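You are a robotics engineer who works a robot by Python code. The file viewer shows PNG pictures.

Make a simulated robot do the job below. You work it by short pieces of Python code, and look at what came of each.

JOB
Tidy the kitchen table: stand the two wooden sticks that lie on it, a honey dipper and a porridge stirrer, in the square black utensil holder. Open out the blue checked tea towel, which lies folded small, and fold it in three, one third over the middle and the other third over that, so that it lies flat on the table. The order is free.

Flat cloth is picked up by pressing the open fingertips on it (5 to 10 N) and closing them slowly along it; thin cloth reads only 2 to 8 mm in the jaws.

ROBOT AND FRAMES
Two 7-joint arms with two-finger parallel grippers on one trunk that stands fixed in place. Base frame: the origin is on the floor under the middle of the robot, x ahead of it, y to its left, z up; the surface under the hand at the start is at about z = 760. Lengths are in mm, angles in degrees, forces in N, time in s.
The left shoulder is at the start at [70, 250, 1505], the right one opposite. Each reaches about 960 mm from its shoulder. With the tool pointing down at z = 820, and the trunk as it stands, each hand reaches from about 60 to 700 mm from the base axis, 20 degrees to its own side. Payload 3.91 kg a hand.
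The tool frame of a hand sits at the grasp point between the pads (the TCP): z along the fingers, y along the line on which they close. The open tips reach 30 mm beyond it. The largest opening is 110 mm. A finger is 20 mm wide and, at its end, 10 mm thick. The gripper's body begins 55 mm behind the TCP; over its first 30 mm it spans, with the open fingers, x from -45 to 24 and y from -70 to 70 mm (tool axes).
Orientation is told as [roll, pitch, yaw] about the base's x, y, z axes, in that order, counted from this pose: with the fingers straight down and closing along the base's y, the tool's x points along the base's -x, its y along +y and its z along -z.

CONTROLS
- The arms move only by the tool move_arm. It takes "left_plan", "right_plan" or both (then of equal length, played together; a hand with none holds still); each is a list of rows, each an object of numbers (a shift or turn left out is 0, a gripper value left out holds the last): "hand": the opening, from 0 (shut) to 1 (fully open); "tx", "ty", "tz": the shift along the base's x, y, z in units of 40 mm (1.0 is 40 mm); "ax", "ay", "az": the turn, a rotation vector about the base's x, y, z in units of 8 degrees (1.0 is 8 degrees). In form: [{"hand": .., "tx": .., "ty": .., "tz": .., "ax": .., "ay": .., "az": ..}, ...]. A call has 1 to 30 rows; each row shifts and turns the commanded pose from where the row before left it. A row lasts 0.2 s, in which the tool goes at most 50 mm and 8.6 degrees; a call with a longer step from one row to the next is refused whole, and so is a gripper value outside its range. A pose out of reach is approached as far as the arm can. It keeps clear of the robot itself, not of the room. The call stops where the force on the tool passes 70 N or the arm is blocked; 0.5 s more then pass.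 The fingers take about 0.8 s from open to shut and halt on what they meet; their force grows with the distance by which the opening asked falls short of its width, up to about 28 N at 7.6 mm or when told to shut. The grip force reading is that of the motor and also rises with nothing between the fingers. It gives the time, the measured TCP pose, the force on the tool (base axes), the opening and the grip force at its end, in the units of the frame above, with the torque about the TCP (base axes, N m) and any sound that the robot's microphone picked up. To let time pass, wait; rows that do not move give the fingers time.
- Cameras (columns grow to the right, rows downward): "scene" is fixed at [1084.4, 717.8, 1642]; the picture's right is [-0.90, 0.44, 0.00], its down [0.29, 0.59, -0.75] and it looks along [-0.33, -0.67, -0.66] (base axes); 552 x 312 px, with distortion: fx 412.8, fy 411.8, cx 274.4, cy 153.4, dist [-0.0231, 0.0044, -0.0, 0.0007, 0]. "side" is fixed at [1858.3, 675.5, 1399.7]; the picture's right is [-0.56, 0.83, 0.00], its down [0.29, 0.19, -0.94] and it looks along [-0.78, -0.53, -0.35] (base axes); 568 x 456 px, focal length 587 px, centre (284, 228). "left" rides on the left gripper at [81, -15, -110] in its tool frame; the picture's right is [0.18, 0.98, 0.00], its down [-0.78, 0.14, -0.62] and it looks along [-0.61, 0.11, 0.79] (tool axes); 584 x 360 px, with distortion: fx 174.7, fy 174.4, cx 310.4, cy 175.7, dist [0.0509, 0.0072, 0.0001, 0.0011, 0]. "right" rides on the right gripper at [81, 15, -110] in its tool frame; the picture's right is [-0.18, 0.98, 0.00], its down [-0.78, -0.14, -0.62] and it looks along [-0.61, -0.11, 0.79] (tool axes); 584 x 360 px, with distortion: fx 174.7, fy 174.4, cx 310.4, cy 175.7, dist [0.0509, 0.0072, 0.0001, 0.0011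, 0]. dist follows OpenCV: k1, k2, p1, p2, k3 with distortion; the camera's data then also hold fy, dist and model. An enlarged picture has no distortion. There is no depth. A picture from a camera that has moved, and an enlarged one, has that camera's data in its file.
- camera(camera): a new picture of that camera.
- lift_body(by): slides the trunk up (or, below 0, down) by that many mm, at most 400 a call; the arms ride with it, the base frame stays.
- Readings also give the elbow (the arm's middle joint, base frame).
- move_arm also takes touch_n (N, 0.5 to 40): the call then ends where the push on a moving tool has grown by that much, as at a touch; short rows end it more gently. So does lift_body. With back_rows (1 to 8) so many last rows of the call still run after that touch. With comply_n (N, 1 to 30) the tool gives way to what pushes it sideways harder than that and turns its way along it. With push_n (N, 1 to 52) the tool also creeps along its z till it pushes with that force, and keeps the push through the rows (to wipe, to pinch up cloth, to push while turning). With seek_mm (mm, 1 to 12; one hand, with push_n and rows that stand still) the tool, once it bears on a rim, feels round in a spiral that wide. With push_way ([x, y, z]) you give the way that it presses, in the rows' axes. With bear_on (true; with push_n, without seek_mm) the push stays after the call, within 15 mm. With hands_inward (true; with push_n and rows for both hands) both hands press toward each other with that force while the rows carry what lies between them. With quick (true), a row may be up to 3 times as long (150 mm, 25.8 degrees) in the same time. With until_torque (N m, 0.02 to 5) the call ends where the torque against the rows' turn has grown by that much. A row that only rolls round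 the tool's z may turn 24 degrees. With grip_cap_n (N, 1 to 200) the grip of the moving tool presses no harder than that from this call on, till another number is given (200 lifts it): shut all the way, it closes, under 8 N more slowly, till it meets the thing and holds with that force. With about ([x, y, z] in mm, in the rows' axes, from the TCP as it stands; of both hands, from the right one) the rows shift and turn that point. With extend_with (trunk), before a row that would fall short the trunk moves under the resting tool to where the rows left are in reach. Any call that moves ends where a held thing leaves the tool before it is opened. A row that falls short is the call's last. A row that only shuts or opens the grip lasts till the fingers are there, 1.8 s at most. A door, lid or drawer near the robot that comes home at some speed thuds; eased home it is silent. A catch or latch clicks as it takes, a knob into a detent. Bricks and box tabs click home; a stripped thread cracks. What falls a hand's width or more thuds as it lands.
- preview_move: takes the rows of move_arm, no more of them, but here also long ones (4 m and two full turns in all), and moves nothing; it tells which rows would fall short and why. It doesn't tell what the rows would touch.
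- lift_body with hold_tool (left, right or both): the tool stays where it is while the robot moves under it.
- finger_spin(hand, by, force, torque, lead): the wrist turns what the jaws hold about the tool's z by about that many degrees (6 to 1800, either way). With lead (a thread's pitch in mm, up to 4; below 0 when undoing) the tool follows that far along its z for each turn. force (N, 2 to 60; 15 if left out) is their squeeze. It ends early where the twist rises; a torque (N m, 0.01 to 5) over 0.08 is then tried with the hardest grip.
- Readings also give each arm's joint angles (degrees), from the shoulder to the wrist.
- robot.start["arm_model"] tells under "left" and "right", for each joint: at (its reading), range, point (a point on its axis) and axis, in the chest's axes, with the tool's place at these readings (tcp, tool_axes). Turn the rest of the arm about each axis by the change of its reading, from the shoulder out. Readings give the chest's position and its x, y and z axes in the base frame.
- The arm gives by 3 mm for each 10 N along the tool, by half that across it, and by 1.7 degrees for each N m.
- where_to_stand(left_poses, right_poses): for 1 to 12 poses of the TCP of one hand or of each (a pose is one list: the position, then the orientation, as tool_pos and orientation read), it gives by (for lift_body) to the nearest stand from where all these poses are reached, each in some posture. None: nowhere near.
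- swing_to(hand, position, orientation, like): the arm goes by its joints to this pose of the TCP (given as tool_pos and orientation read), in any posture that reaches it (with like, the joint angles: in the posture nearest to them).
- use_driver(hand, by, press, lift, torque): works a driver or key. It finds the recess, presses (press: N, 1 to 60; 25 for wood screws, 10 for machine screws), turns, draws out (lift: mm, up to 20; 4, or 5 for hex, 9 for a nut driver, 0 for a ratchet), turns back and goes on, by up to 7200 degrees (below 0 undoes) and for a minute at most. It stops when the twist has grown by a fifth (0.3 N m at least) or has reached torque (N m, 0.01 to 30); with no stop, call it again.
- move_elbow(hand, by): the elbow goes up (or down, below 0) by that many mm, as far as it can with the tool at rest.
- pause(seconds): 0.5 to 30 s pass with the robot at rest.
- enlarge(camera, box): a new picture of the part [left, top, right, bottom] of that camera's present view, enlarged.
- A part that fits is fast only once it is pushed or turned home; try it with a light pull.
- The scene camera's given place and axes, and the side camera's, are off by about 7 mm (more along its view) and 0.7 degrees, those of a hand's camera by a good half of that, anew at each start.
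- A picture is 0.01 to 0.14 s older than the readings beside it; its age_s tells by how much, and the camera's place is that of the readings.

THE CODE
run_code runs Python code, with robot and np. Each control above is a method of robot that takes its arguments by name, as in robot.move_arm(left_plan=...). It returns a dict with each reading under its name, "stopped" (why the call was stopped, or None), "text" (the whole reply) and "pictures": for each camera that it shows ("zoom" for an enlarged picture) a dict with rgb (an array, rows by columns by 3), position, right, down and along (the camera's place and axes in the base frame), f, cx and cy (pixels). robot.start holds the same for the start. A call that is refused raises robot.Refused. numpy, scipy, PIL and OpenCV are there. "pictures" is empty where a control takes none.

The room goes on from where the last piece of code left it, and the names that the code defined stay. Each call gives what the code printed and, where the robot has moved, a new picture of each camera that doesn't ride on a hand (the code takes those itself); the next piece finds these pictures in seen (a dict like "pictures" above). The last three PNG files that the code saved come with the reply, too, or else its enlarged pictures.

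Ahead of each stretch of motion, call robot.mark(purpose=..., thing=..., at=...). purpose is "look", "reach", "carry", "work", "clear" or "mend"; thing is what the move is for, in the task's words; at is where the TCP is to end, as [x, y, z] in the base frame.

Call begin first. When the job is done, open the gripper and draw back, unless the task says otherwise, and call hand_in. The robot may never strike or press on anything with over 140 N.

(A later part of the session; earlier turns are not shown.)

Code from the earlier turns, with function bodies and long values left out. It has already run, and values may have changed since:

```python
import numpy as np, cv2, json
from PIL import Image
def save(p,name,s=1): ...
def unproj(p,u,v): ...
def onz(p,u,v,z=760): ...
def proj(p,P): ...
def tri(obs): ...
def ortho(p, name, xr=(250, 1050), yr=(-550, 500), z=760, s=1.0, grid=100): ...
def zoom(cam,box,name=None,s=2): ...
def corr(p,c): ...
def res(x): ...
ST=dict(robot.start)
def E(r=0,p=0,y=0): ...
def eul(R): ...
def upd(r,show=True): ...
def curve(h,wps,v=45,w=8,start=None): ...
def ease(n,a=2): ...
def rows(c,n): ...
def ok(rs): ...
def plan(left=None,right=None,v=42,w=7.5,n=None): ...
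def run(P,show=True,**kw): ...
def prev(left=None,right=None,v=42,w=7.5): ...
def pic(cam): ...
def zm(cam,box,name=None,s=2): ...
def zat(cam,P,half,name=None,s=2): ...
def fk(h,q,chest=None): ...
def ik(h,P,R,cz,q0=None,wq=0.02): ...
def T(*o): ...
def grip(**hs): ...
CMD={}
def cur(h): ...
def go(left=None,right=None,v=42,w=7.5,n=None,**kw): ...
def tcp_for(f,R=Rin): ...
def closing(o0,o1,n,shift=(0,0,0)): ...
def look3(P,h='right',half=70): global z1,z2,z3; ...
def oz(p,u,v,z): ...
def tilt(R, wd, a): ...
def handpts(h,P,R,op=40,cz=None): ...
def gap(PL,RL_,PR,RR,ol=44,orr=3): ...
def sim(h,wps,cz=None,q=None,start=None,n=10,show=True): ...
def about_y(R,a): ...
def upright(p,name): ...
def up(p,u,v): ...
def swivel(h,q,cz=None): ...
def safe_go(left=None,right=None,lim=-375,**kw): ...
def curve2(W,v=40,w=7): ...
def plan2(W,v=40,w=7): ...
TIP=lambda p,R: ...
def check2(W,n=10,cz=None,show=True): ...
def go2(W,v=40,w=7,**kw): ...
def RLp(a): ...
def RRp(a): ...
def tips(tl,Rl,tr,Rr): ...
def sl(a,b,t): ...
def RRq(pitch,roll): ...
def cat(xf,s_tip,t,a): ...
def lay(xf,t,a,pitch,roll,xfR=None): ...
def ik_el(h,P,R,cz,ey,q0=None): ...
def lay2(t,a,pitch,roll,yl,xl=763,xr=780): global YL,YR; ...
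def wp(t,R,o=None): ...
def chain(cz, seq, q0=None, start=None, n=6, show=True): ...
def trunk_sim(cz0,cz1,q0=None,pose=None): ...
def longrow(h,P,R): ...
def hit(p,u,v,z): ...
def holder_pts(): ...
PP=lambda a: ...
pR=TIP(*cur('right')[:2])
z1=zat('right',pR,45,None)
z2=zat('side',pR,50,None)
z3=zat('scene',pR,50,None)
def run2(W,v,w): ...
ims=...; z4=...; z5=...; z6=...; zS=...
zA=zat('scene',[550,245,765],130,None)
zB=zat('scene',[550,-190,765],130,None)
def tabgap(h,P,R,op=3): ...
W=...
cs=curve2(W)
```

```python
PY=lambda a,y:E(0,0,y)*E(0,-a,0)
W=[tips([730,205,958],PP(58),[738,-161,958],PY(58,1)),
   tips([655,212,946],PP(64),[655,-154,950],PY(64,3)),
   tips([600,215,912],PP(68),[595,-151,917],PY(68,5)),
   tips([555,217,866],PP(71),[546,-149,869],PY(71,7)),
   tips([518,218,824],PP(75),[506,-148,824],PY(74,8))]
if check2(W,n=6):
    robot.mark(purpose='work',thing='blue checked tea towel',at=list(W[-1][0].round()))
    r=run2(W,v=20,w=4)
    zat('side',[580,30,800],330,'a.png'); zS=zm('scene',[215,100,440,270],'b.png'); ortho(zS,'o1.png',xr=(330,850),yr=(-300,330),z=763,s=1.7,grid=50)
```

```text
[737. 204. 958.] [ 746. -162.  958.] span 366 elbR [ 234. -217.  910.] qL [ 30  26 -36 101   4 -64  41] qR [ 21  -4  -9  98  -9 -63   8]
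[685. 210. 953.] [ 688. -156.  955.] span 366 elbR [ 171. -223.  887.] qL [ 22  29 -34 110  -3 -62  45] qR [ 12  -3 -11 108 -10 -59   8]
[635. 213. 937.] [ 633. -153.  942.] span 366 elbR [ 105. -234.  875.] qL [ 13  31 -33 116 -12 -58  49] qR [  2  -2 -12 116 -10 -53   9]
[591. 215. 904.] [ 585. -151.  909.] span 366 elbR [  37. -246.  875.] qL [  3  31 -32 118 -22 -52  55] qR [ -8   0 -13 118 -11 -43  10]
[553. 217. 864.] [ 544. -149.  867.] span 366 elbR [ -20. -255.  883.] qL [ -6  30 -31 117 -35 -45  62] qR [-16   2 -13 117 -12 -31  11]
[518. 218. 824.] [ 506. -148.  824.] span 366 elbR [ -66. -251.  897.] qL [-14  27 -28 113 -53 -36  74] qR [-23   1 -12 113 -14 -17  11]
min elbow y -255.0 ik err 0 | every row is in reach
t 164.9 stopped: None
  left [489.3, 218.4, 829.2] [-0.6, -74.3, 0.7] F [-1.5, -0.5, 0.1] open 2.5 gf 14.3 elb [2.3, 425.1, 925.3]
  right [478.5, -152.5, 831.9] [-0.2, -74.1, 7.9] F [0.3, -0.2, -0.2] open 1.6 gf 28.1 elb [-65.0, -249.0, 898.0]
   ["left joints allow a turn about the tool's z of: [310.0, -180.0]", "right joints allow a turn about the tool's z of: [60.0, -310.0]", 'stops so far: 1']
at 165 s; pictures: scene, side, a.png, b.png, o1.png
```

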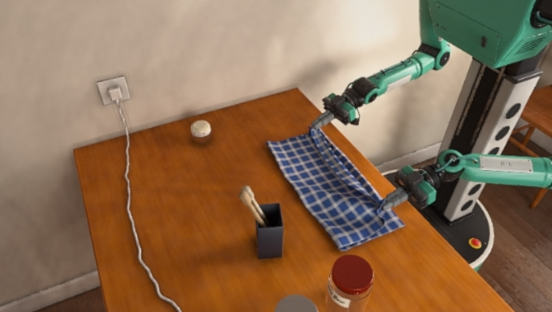

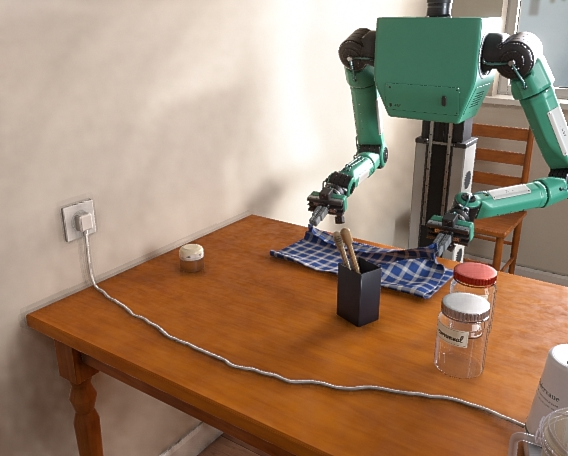

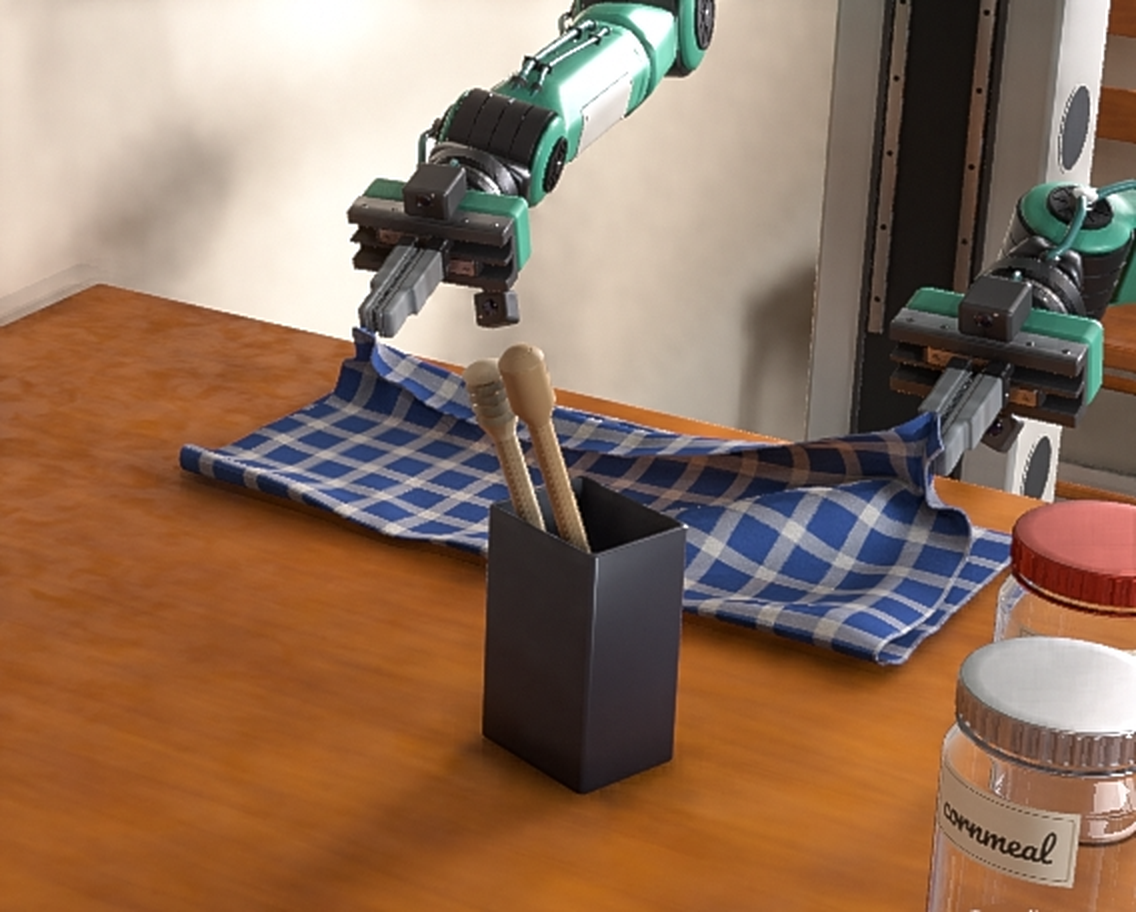

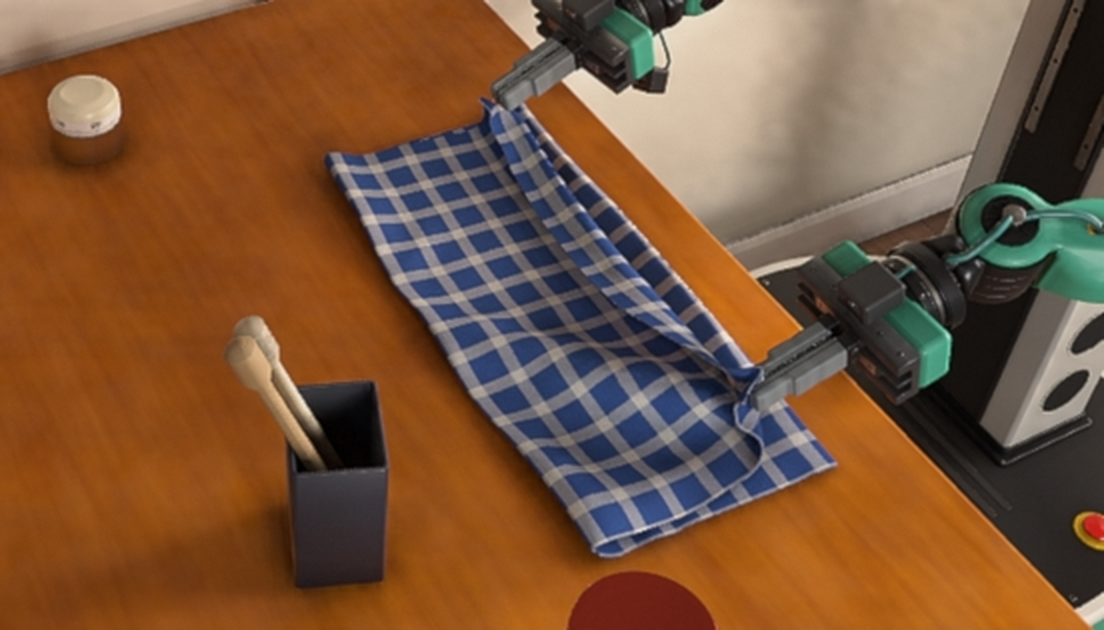

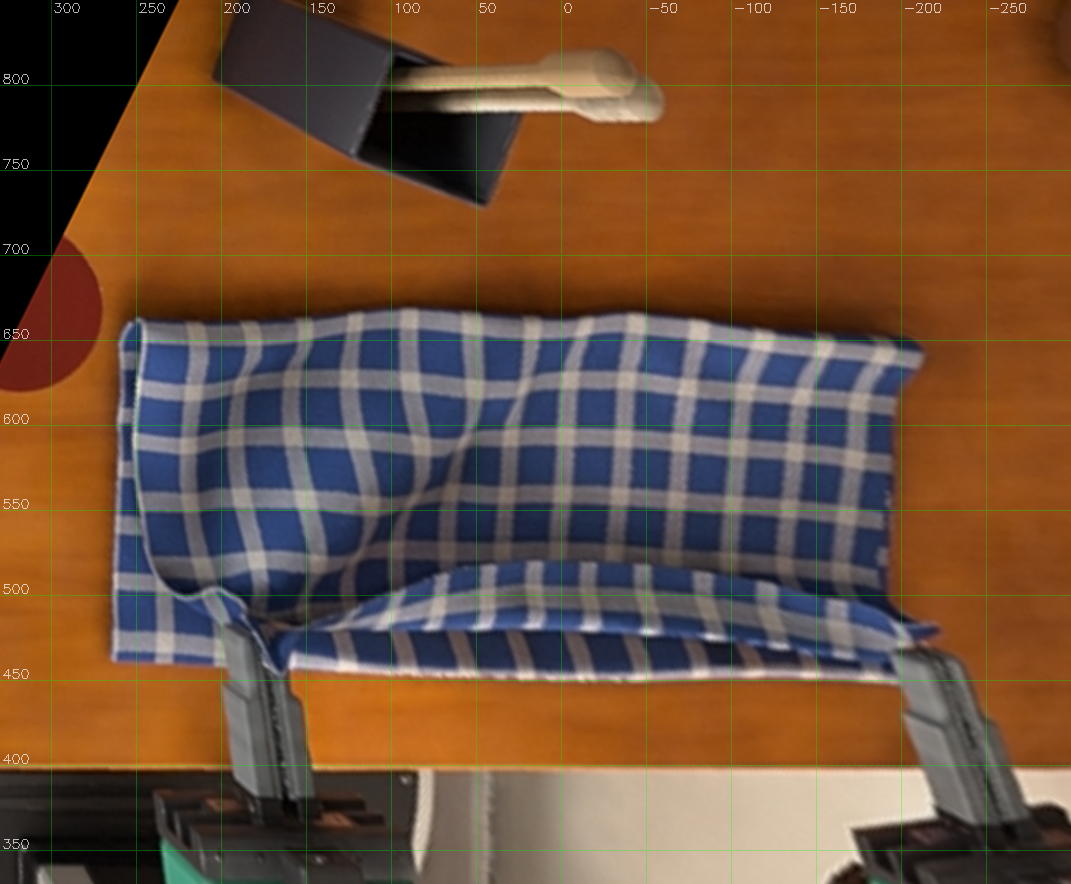

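```python
W=[tips([560,222,872],PP(68),[548,-149,872],PY(68,7)),
   tips([620,221,930],PP(64),[612,-150,934],PY(64,6)),
   tips([668,219,953],PP(62),[662,-152,958],PY(62,5)),
   tips([702,219,949],PP(62),[696,-152,954],PY(62,5))]
cs=curve2(W)
for h in cs: print([tabgap(h,*cs[h]['f'](t)[:2]) for t in np.linspace(0,cs[h]['S'],15)])
if check2(W,n=5):
    robot.mark(purpose='mend',thing='blue checked tea towel',at=list(W[-1][0].round()))
    r=run2(W,v=20,w=4)
    zat('side',[620,30,850],330,'a.png'); zS=zm('scene',[215,100,440,270],'b.png'); ortho(zS,'o1.png',xr=(330,850),yr=(-300,330),z=763,s=1.7,grid=50)
```

```text
[18, 17, 31, 48, 64, 78, 93, 106, 119, 130, 142, 153, 158, 157, 154]
[29, 27, 34, 48, 64, 79, 94, 109, 122, 134, 146, 157, 163, 162, 159]
[549. 222. 860.] [ 537. -149.  860.] span 371 elbR [ -26. -254.  887.] qL [ -5  33 -33 117 -33 -47  64] qR [-17   1 -13 117 -12 -32  10]
[580. 222. 894.] [ 569. -149.  895.] span 371 elbR [  23. -252.  878.] qL [  3  34 -34 119 -21 -54  57] qR [-10   1 -13 119  -9 -44   8]
[613. 221. 925.] [ 605. -150.  929.] span 371 elbR [  76. -244.  876.] qL [ 10  34 -34 118 -12 -58  52] qR [ -2   0 -13 118  -8 -53   7]
[654. 219. 950.] [ 647. -152.  955.] span 371 elbR [ 135. -236.  881.] qL [ 18  32 -34 115  -5 -62  48] qR [  6  -1 -12 115  -7 -60   7]
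[702. 219. 949.] [ 696. -152.  954.] span 371 elbR [ 178. -236.  891.] qL [ 23  30 -35 106  -2 -59  46] qR [ 13  -1 -11 107  -6 -58   7]
min elbow y -254.0 ik err 0 | every row is in reach
t 168.5 stopped: None
  left [675.8, 218.7, 960.4] [-0.2, -61.9, 0.5] F [-0.2, 0.2, 0.0] open 2.5 gf 14.0 elb [221.8, 437.9, 957.2]
  right [670.6, -156.3, 967.4] [-0.1, -62.3, 5.2] F [-1.1, -0.1, 0.3] open 1.6 gf 28.6 elb [175.8, -241.6, 890.9]
   ["left joints allow a turn about the tool's z of: [300.0, -110.0]", "right joints allow a turn about the tool's z of: [20.0, -310.0]", 'stops so far: 1']
at 169 s; pictures: scene, side, a.png, b.png, o1.png
```

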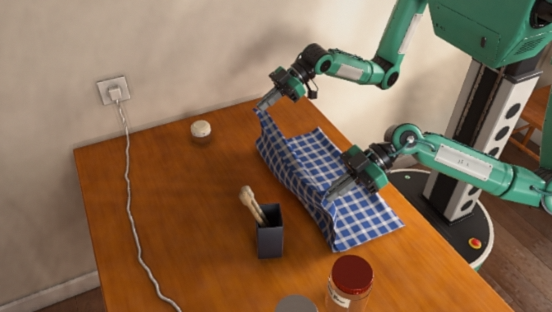

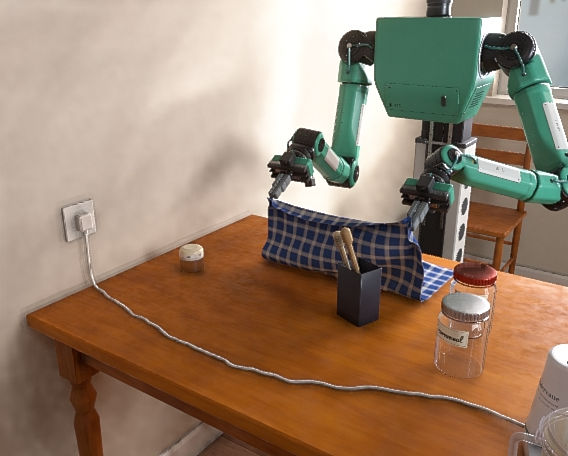

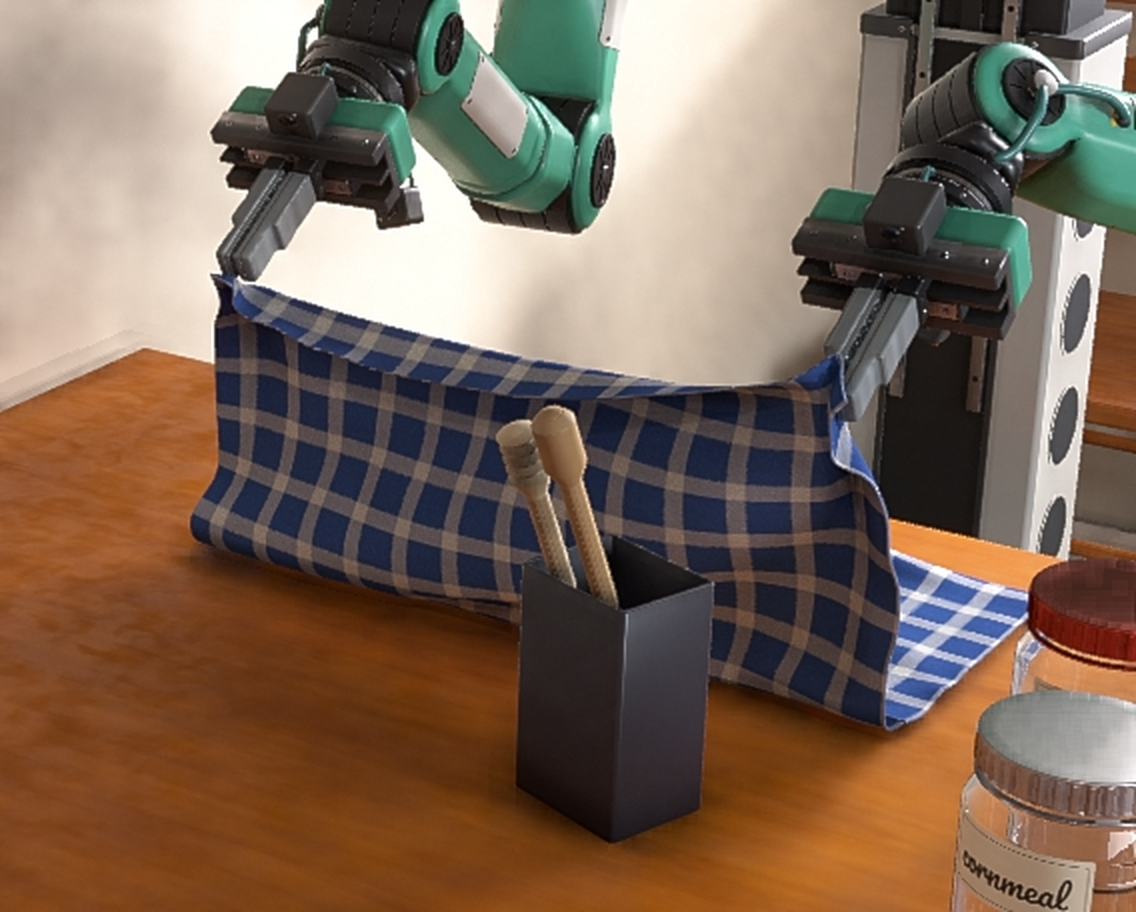

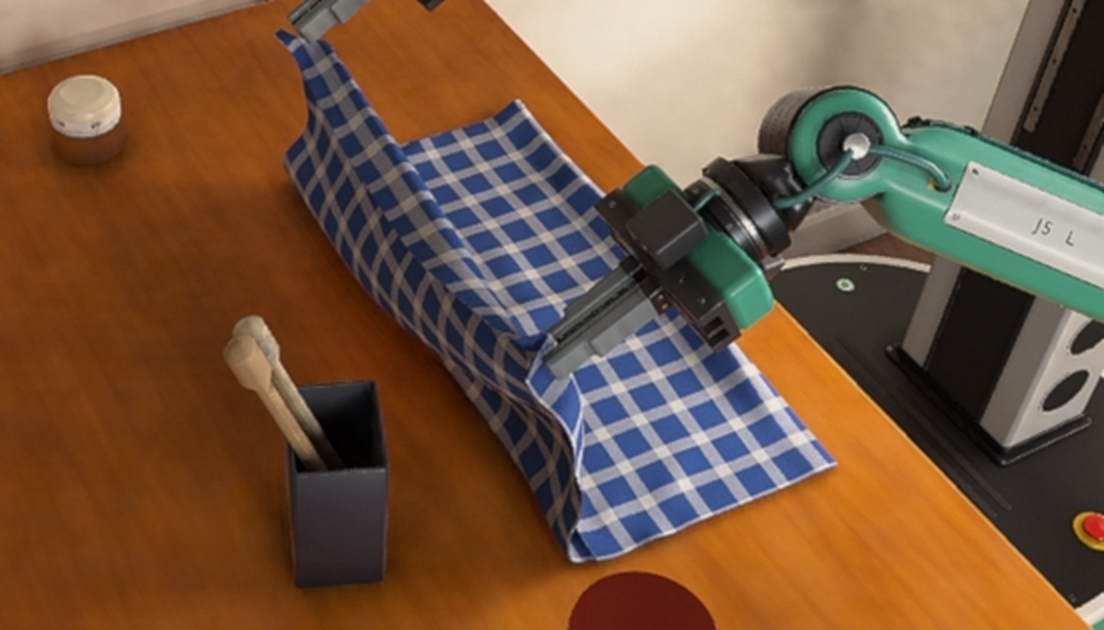

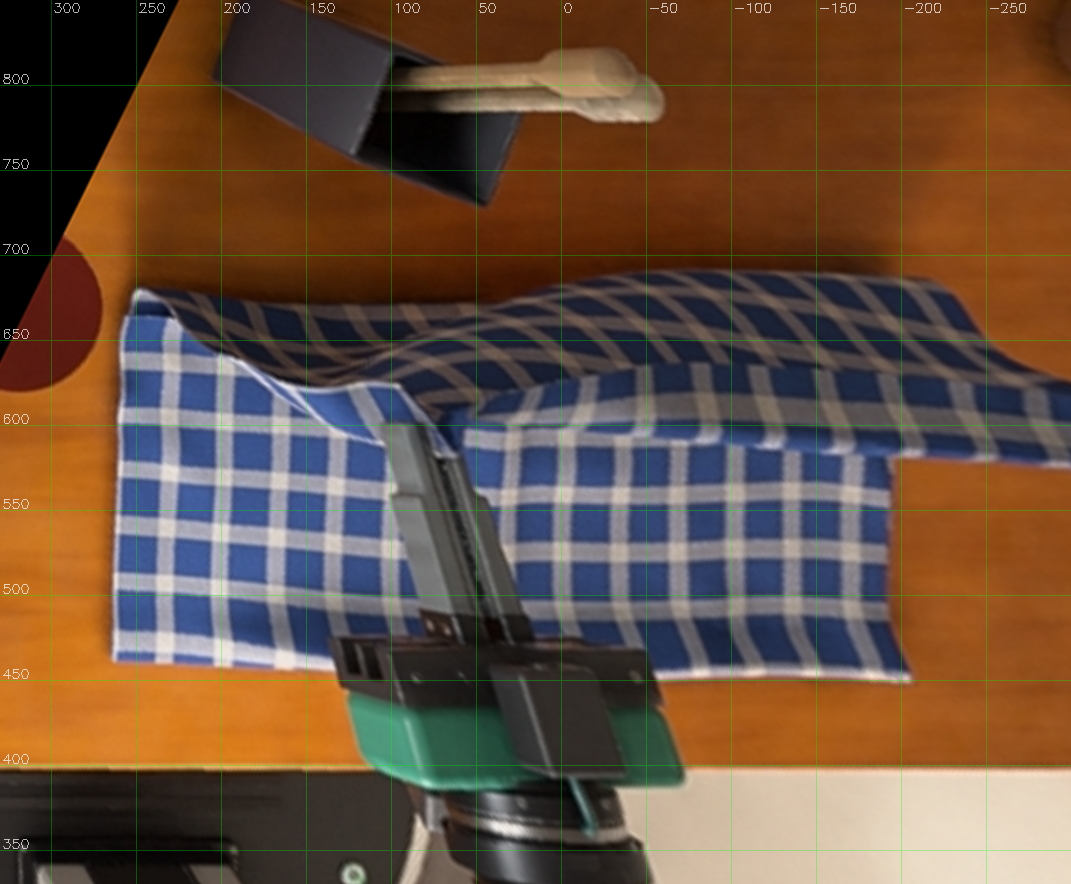

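```python
pR=TIP(*cur('right')[:2]); pL=TIP(*cur('left')[:2])
row=[]
for P_,h in((pR,'right'),(pL,'left')):
    zs=[zat(h,P_,70,None), zat('side',P_+[0,0,-20],70,None), zat('scene',P_+[0,0,-20],80,None)]
    row.append(np.hstack([cv2.resize(np.asarray(z['rgb']).astype(np.uint8),(600,420)) for z in zs]))
Image.fromarray(np.vstack(row)).save('a.png')
zat('side',[700,35,880],240,'b.png')
print(pL,pR)
```

```text
[702. 219. 949.] [ 696. -152.  954.]
at 170 s; pictures: a.png, b.png
```

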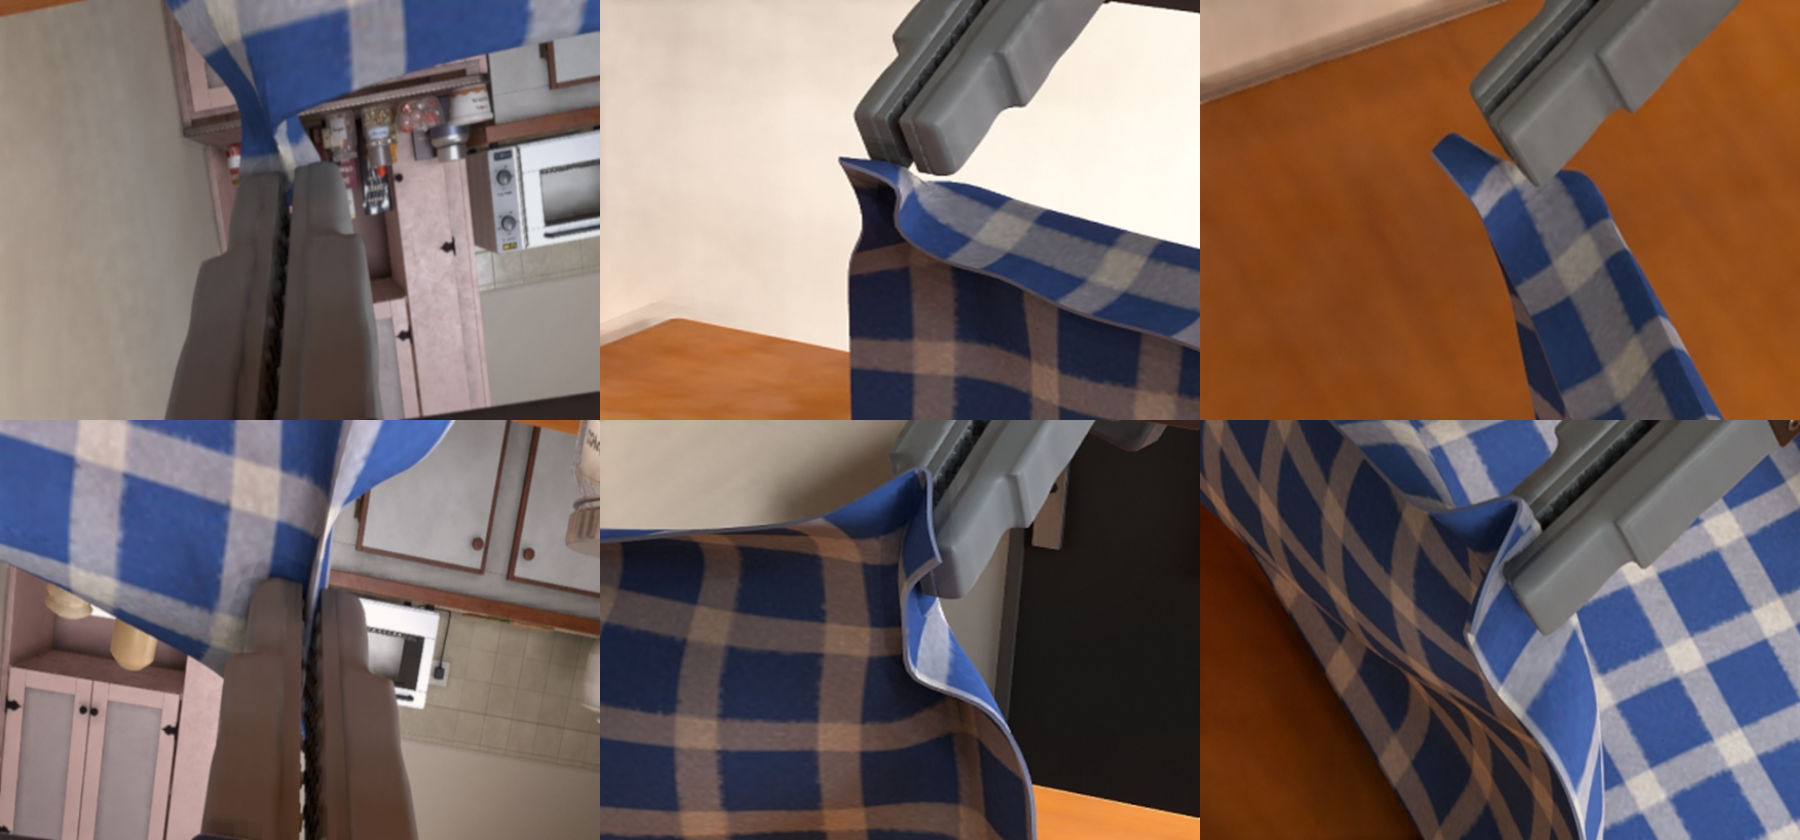

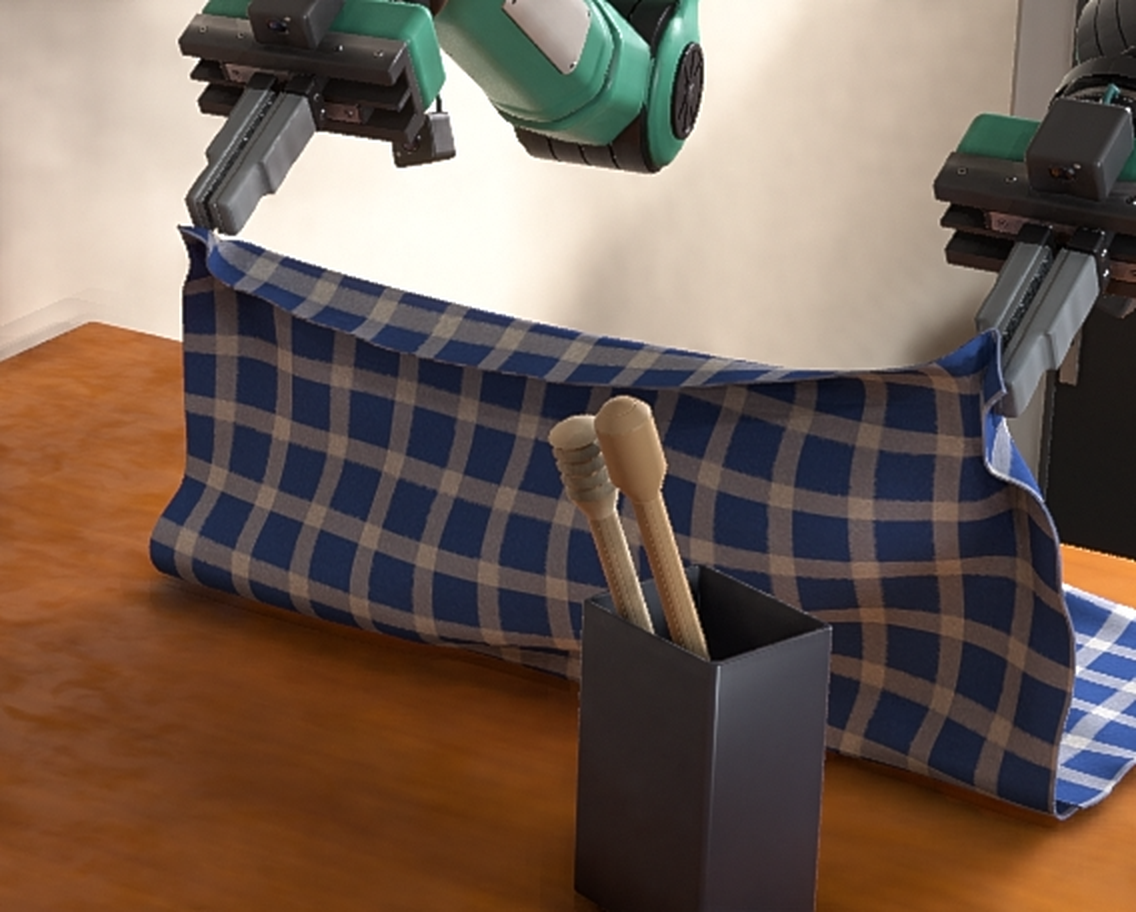

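```python
p,R=cur('left')[:2]
robot.mark(purpose='mend',thing='blue checked tea towel',at=list((p+[0,11,0]).round()))
r=go(left=[(p+[0,11,0],R,None)],v=2,touch_n=1.5)
zat('side',[700,35,880],240,'b.png'); zm('scene',[215,100,440,270],'a.png')
print(TIP(np.array(ST['left_tool_pos']),E(*ST['left_orientation'])),TIP(np.array(ST['right_tool_pos']),E(*ST['right_orientation'])))
```

```text
t 172.1 stopped: stopped in row 7 (left hand): the force on the tool changed by as much as was asked; the commanded pose now lies on the row's line, as far along as the tool got
  left [675.4, 225.9, 960.2] [-0.3, -61.9, 0.5] F [-0.5, -1.1, -0.9] open 2.5 gf 14.3 elb [217.0, 445.6, 960.1]
  right [670.1, -155.9, 967.2] [0.1, -62.3, 5.0] F [-0.5, 1.4, -0.2] open 1.6 gf 28.5 elb [177.3, -239.2, 890.5]
   ["left joints allow a turn about the tool's z of: [300.0, -110.0]", 'stops so far: 1', "stopped in row 7 (left hand): the force on the tool changed by as much as was asked; the commanded pose now lies on the row's line, as far along as the tool got"]
[701.86380633 225.97386124 946.06983726] [ 696.55612931 -153.53282875  953.25475987]
at 173 s; pictures: scene, side, b.png, a.png
```

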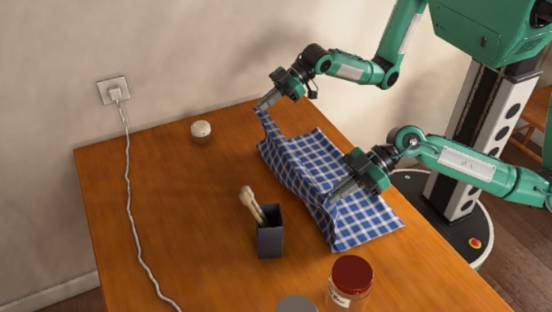

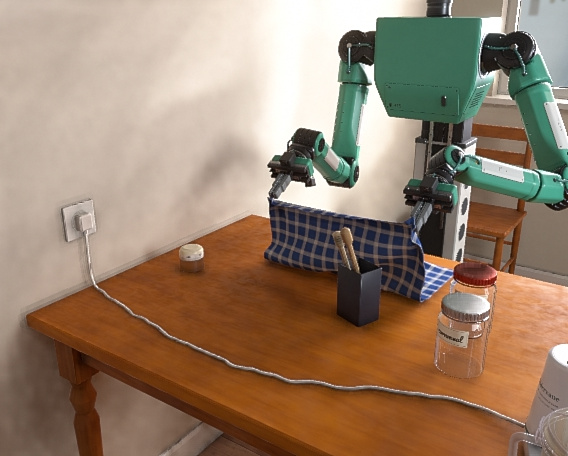

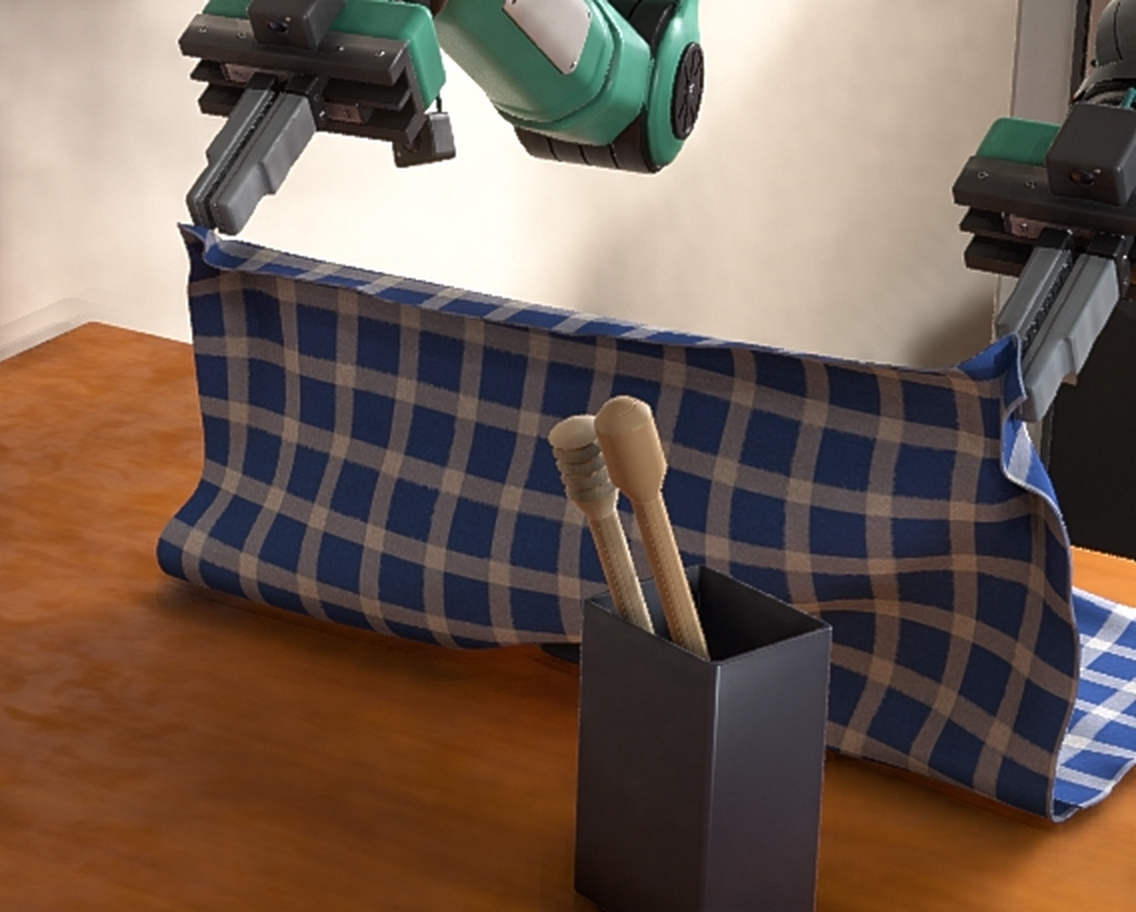

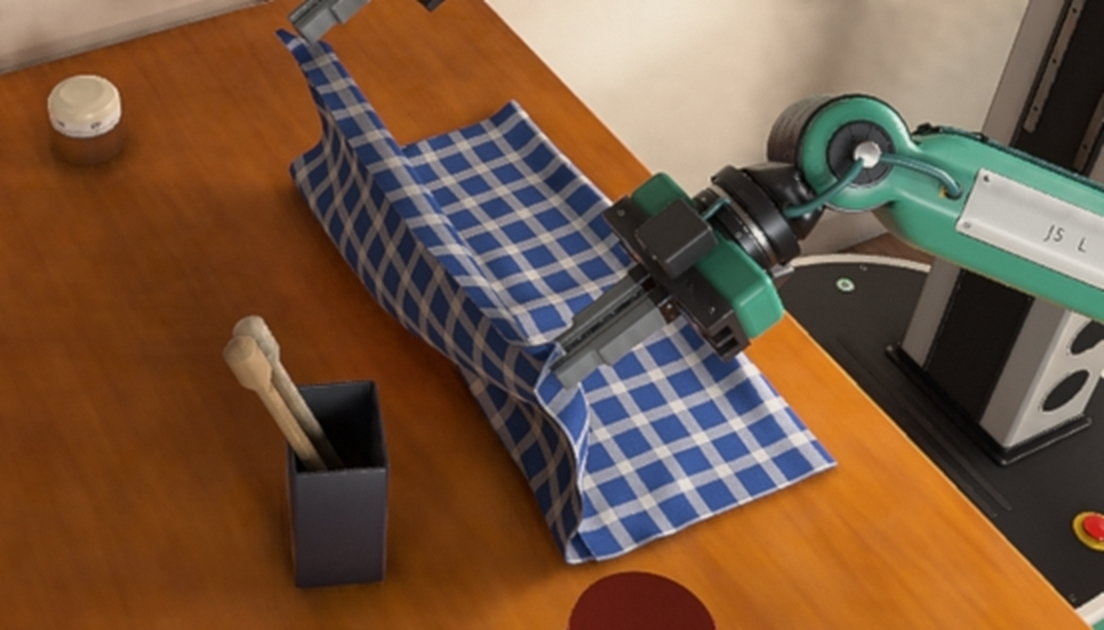

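```python
W=[tips([686,211,946],PP(61),[682,-167.5,953],PY(61,5)),
   tips([652,208.5,930],PP(60),[647,-170,940],PY(60,5)),
   tips([600,209,879],PP(59),[593,-169.5,885],PY(59,6)),
   tips([555,210,835],PP(60),[546,-168.5,838],PY(60,7)),
   tips([520,211,801],PP(66),[509,-167.5,803],PY(66,8)),
   tips([493,212,781],PP(76),[479,-166.5,787],PY(73,8))]
cs=curve2(W)
for h in cs: print([tabgap(h,*cs[h]['f'](t)[:2]) for t in np.linspace(0,cs[h]['S'],25)])
g=min(min(tabgap(h,*cs[h]['f'](t)[:2]) for t in np.linspace(0,cs[h]['S'],40)) for h in cs); print(g)
if check2(W,n=6) and g>=12:
    robot.mark(purpose='work',thing='blue checked tea towel',at=list(W[-1][0].round()))
    r=run2(W,v=16,w=3)
    zat('side',[560,30,790],300,'a.png'); zS=zm('scene',[215,100,440,270],'b.png'); ortho(zS,'o1.png',xr=(330,850),yr=(-300,330),z=763,s=1.7,grid=50)
```

```text
[151, 153, 153, 150, 143, 137, 130, 122, 113, 104, 95, 86, 78, 68, 59, 50, 40, 29, 22, 22, 23, 25, 26, 25, 17]
[159, 160, 160, 158, 153, 147, 140, 131, 121, 111, 101, 92, 82, 73, 63, 53, 43, 34, 29, 30, 33, 36, 38, 32, 28]
17
[658. 209. 934.] [ 653. -170.  943.] span 379 elbR [ 141. -252.  882.] qL [ 18  30 -35 112  -5 -63  47] qR [  7   1 -11 113  -4 -61   7]
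[620. 209. 901.] [ 614. -170.  909.] span 379 elbR [  93. -260.  876.] qL [ 12  31 -35 115  -8 -61  49] qR [  0   2 -11 116  -5 -57   7]
[586. 209. 865.] [ 578. -169.  870.] span 379 elbR [  44. -266.  877.] qL [  6  32 -35 116 -14 -58  52] qR [ -7   3 -12 117  -5 -51   7]
[551. 210. 831.] [ 541. -168.  833.] span 379 elbR [  -5. -271.  883.] qL [ -1  32 -35 115 -22 -53  57] qR [-14   4 -12 116  -6 -42   8]
[517. 211. 799.] [ 506. -167.  801.] span 379 elbR [ -57. -271.  896.] qL [-10  29 -33 112 -40 -43  67] qR [-21   4 -11 113  -8 -26   8]
[493. 212. 781.] [ 479. -166.  787.] span 379 elbR [ -90. -257.  909.] qL [-15  28 -33 107 -68 -37  90] qR [-26   2  -9 110 -10 -11   8]
min elbow y -271.0 ik err 0 | every row is in reach
t 177.6 stopped: None
  left [464.4, 210.4, 790.3] [0.8, -75.8, -1.0] F [0.1, -1.5, 1.4] open 2.5 gf 14.3 elb [-28.1, 403.7, 919.1]
  right [451.4, -170.9, 795.4] [-0.3, -73.5, 8.5] F [0.8, 0.8, 0.9] open 1.6 gf 27.9 elb [-89.8, -258.6, 909.9]
   ["left joints allow a turn about the tool's z of: [280.0, -210.0]", "right joints allow a turn about the tool's z of: [100.0, -270.0]", 'stops so far: 1']
at 178 s; pictures: scene, side, a.png, b.png, o1.png
```

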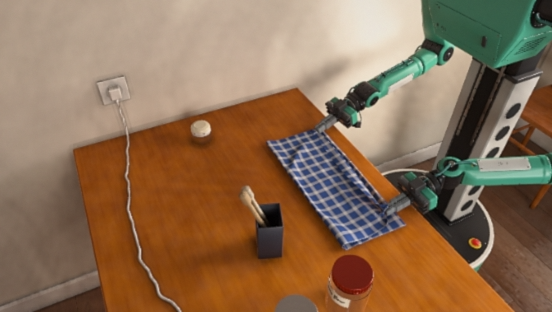

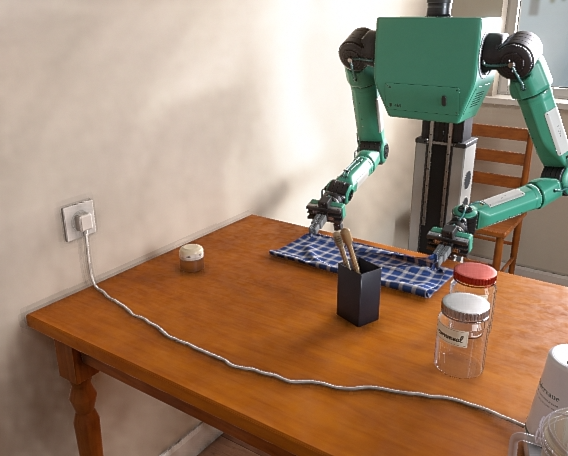

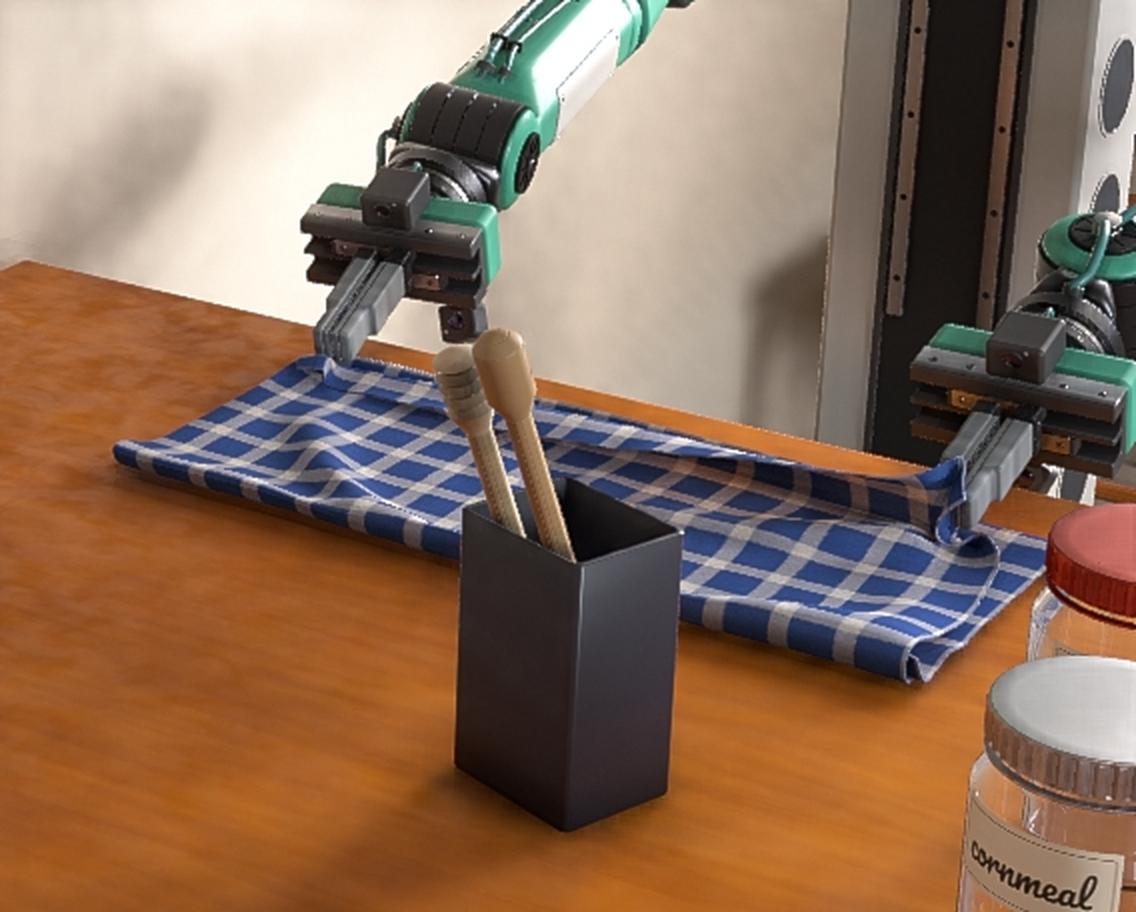

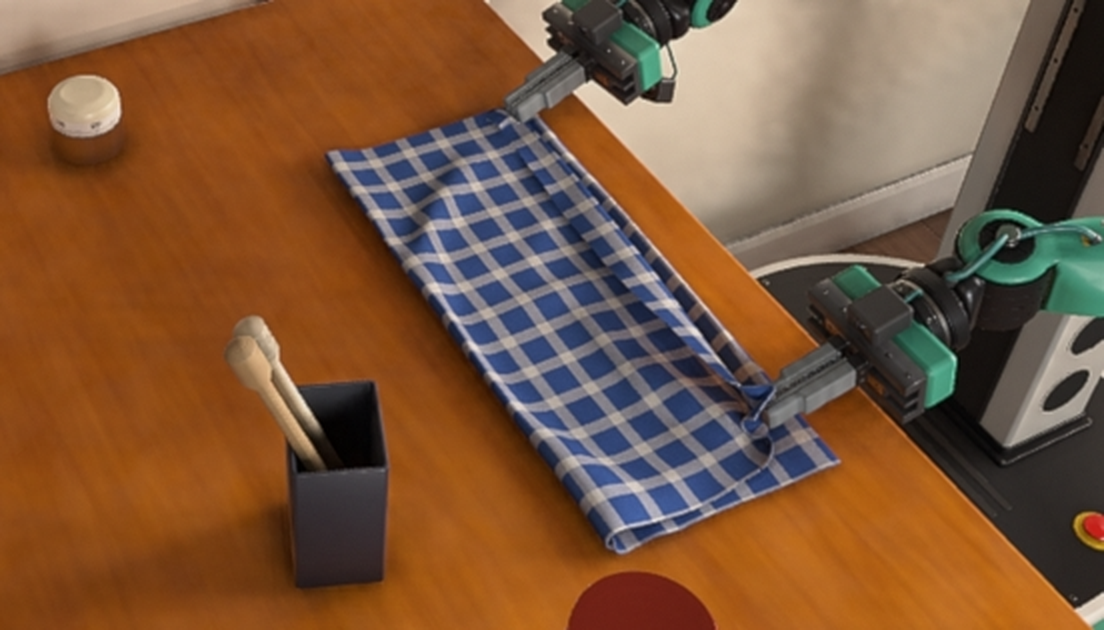

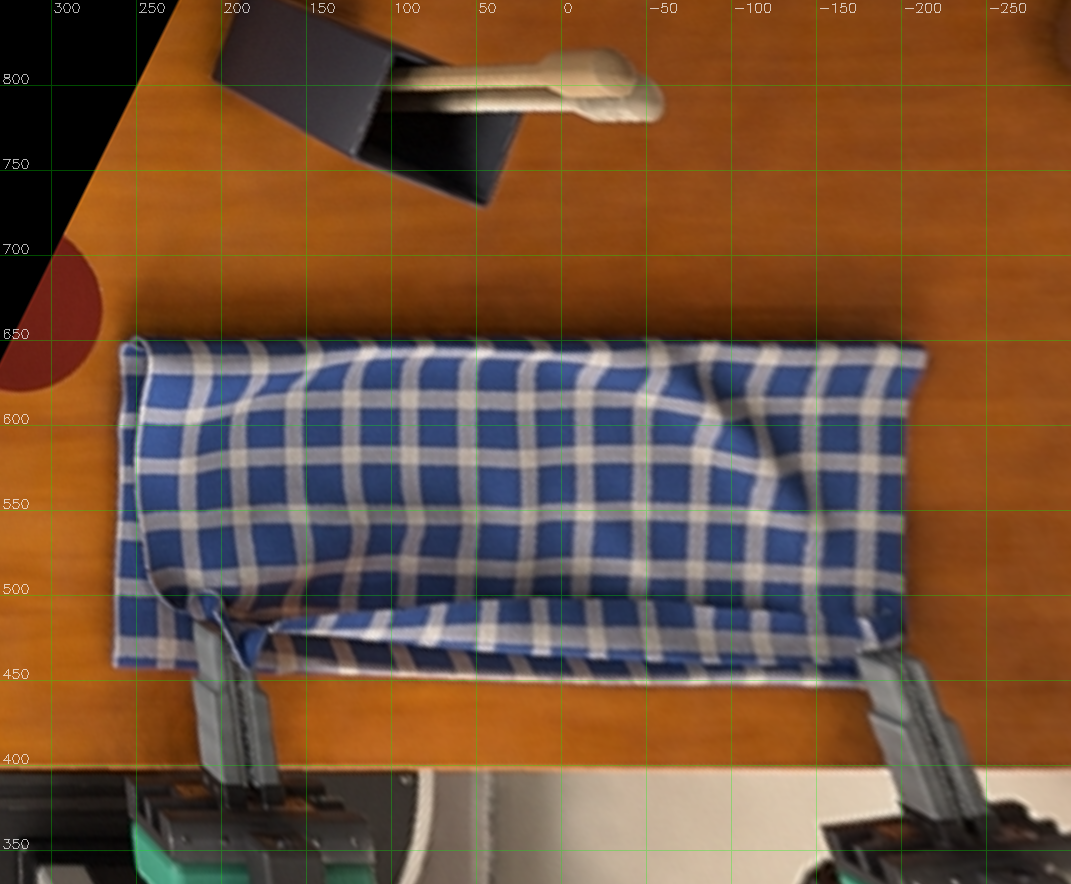

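```python
zat('scene',[560,220,775],120,'a.png'); zat('side',[560,200,775],120,'b.png'); zat('scene',[560,-150,775],130,'c.png')
```

```text
at 178 s; pictures: a.png, b.png, c.png
```

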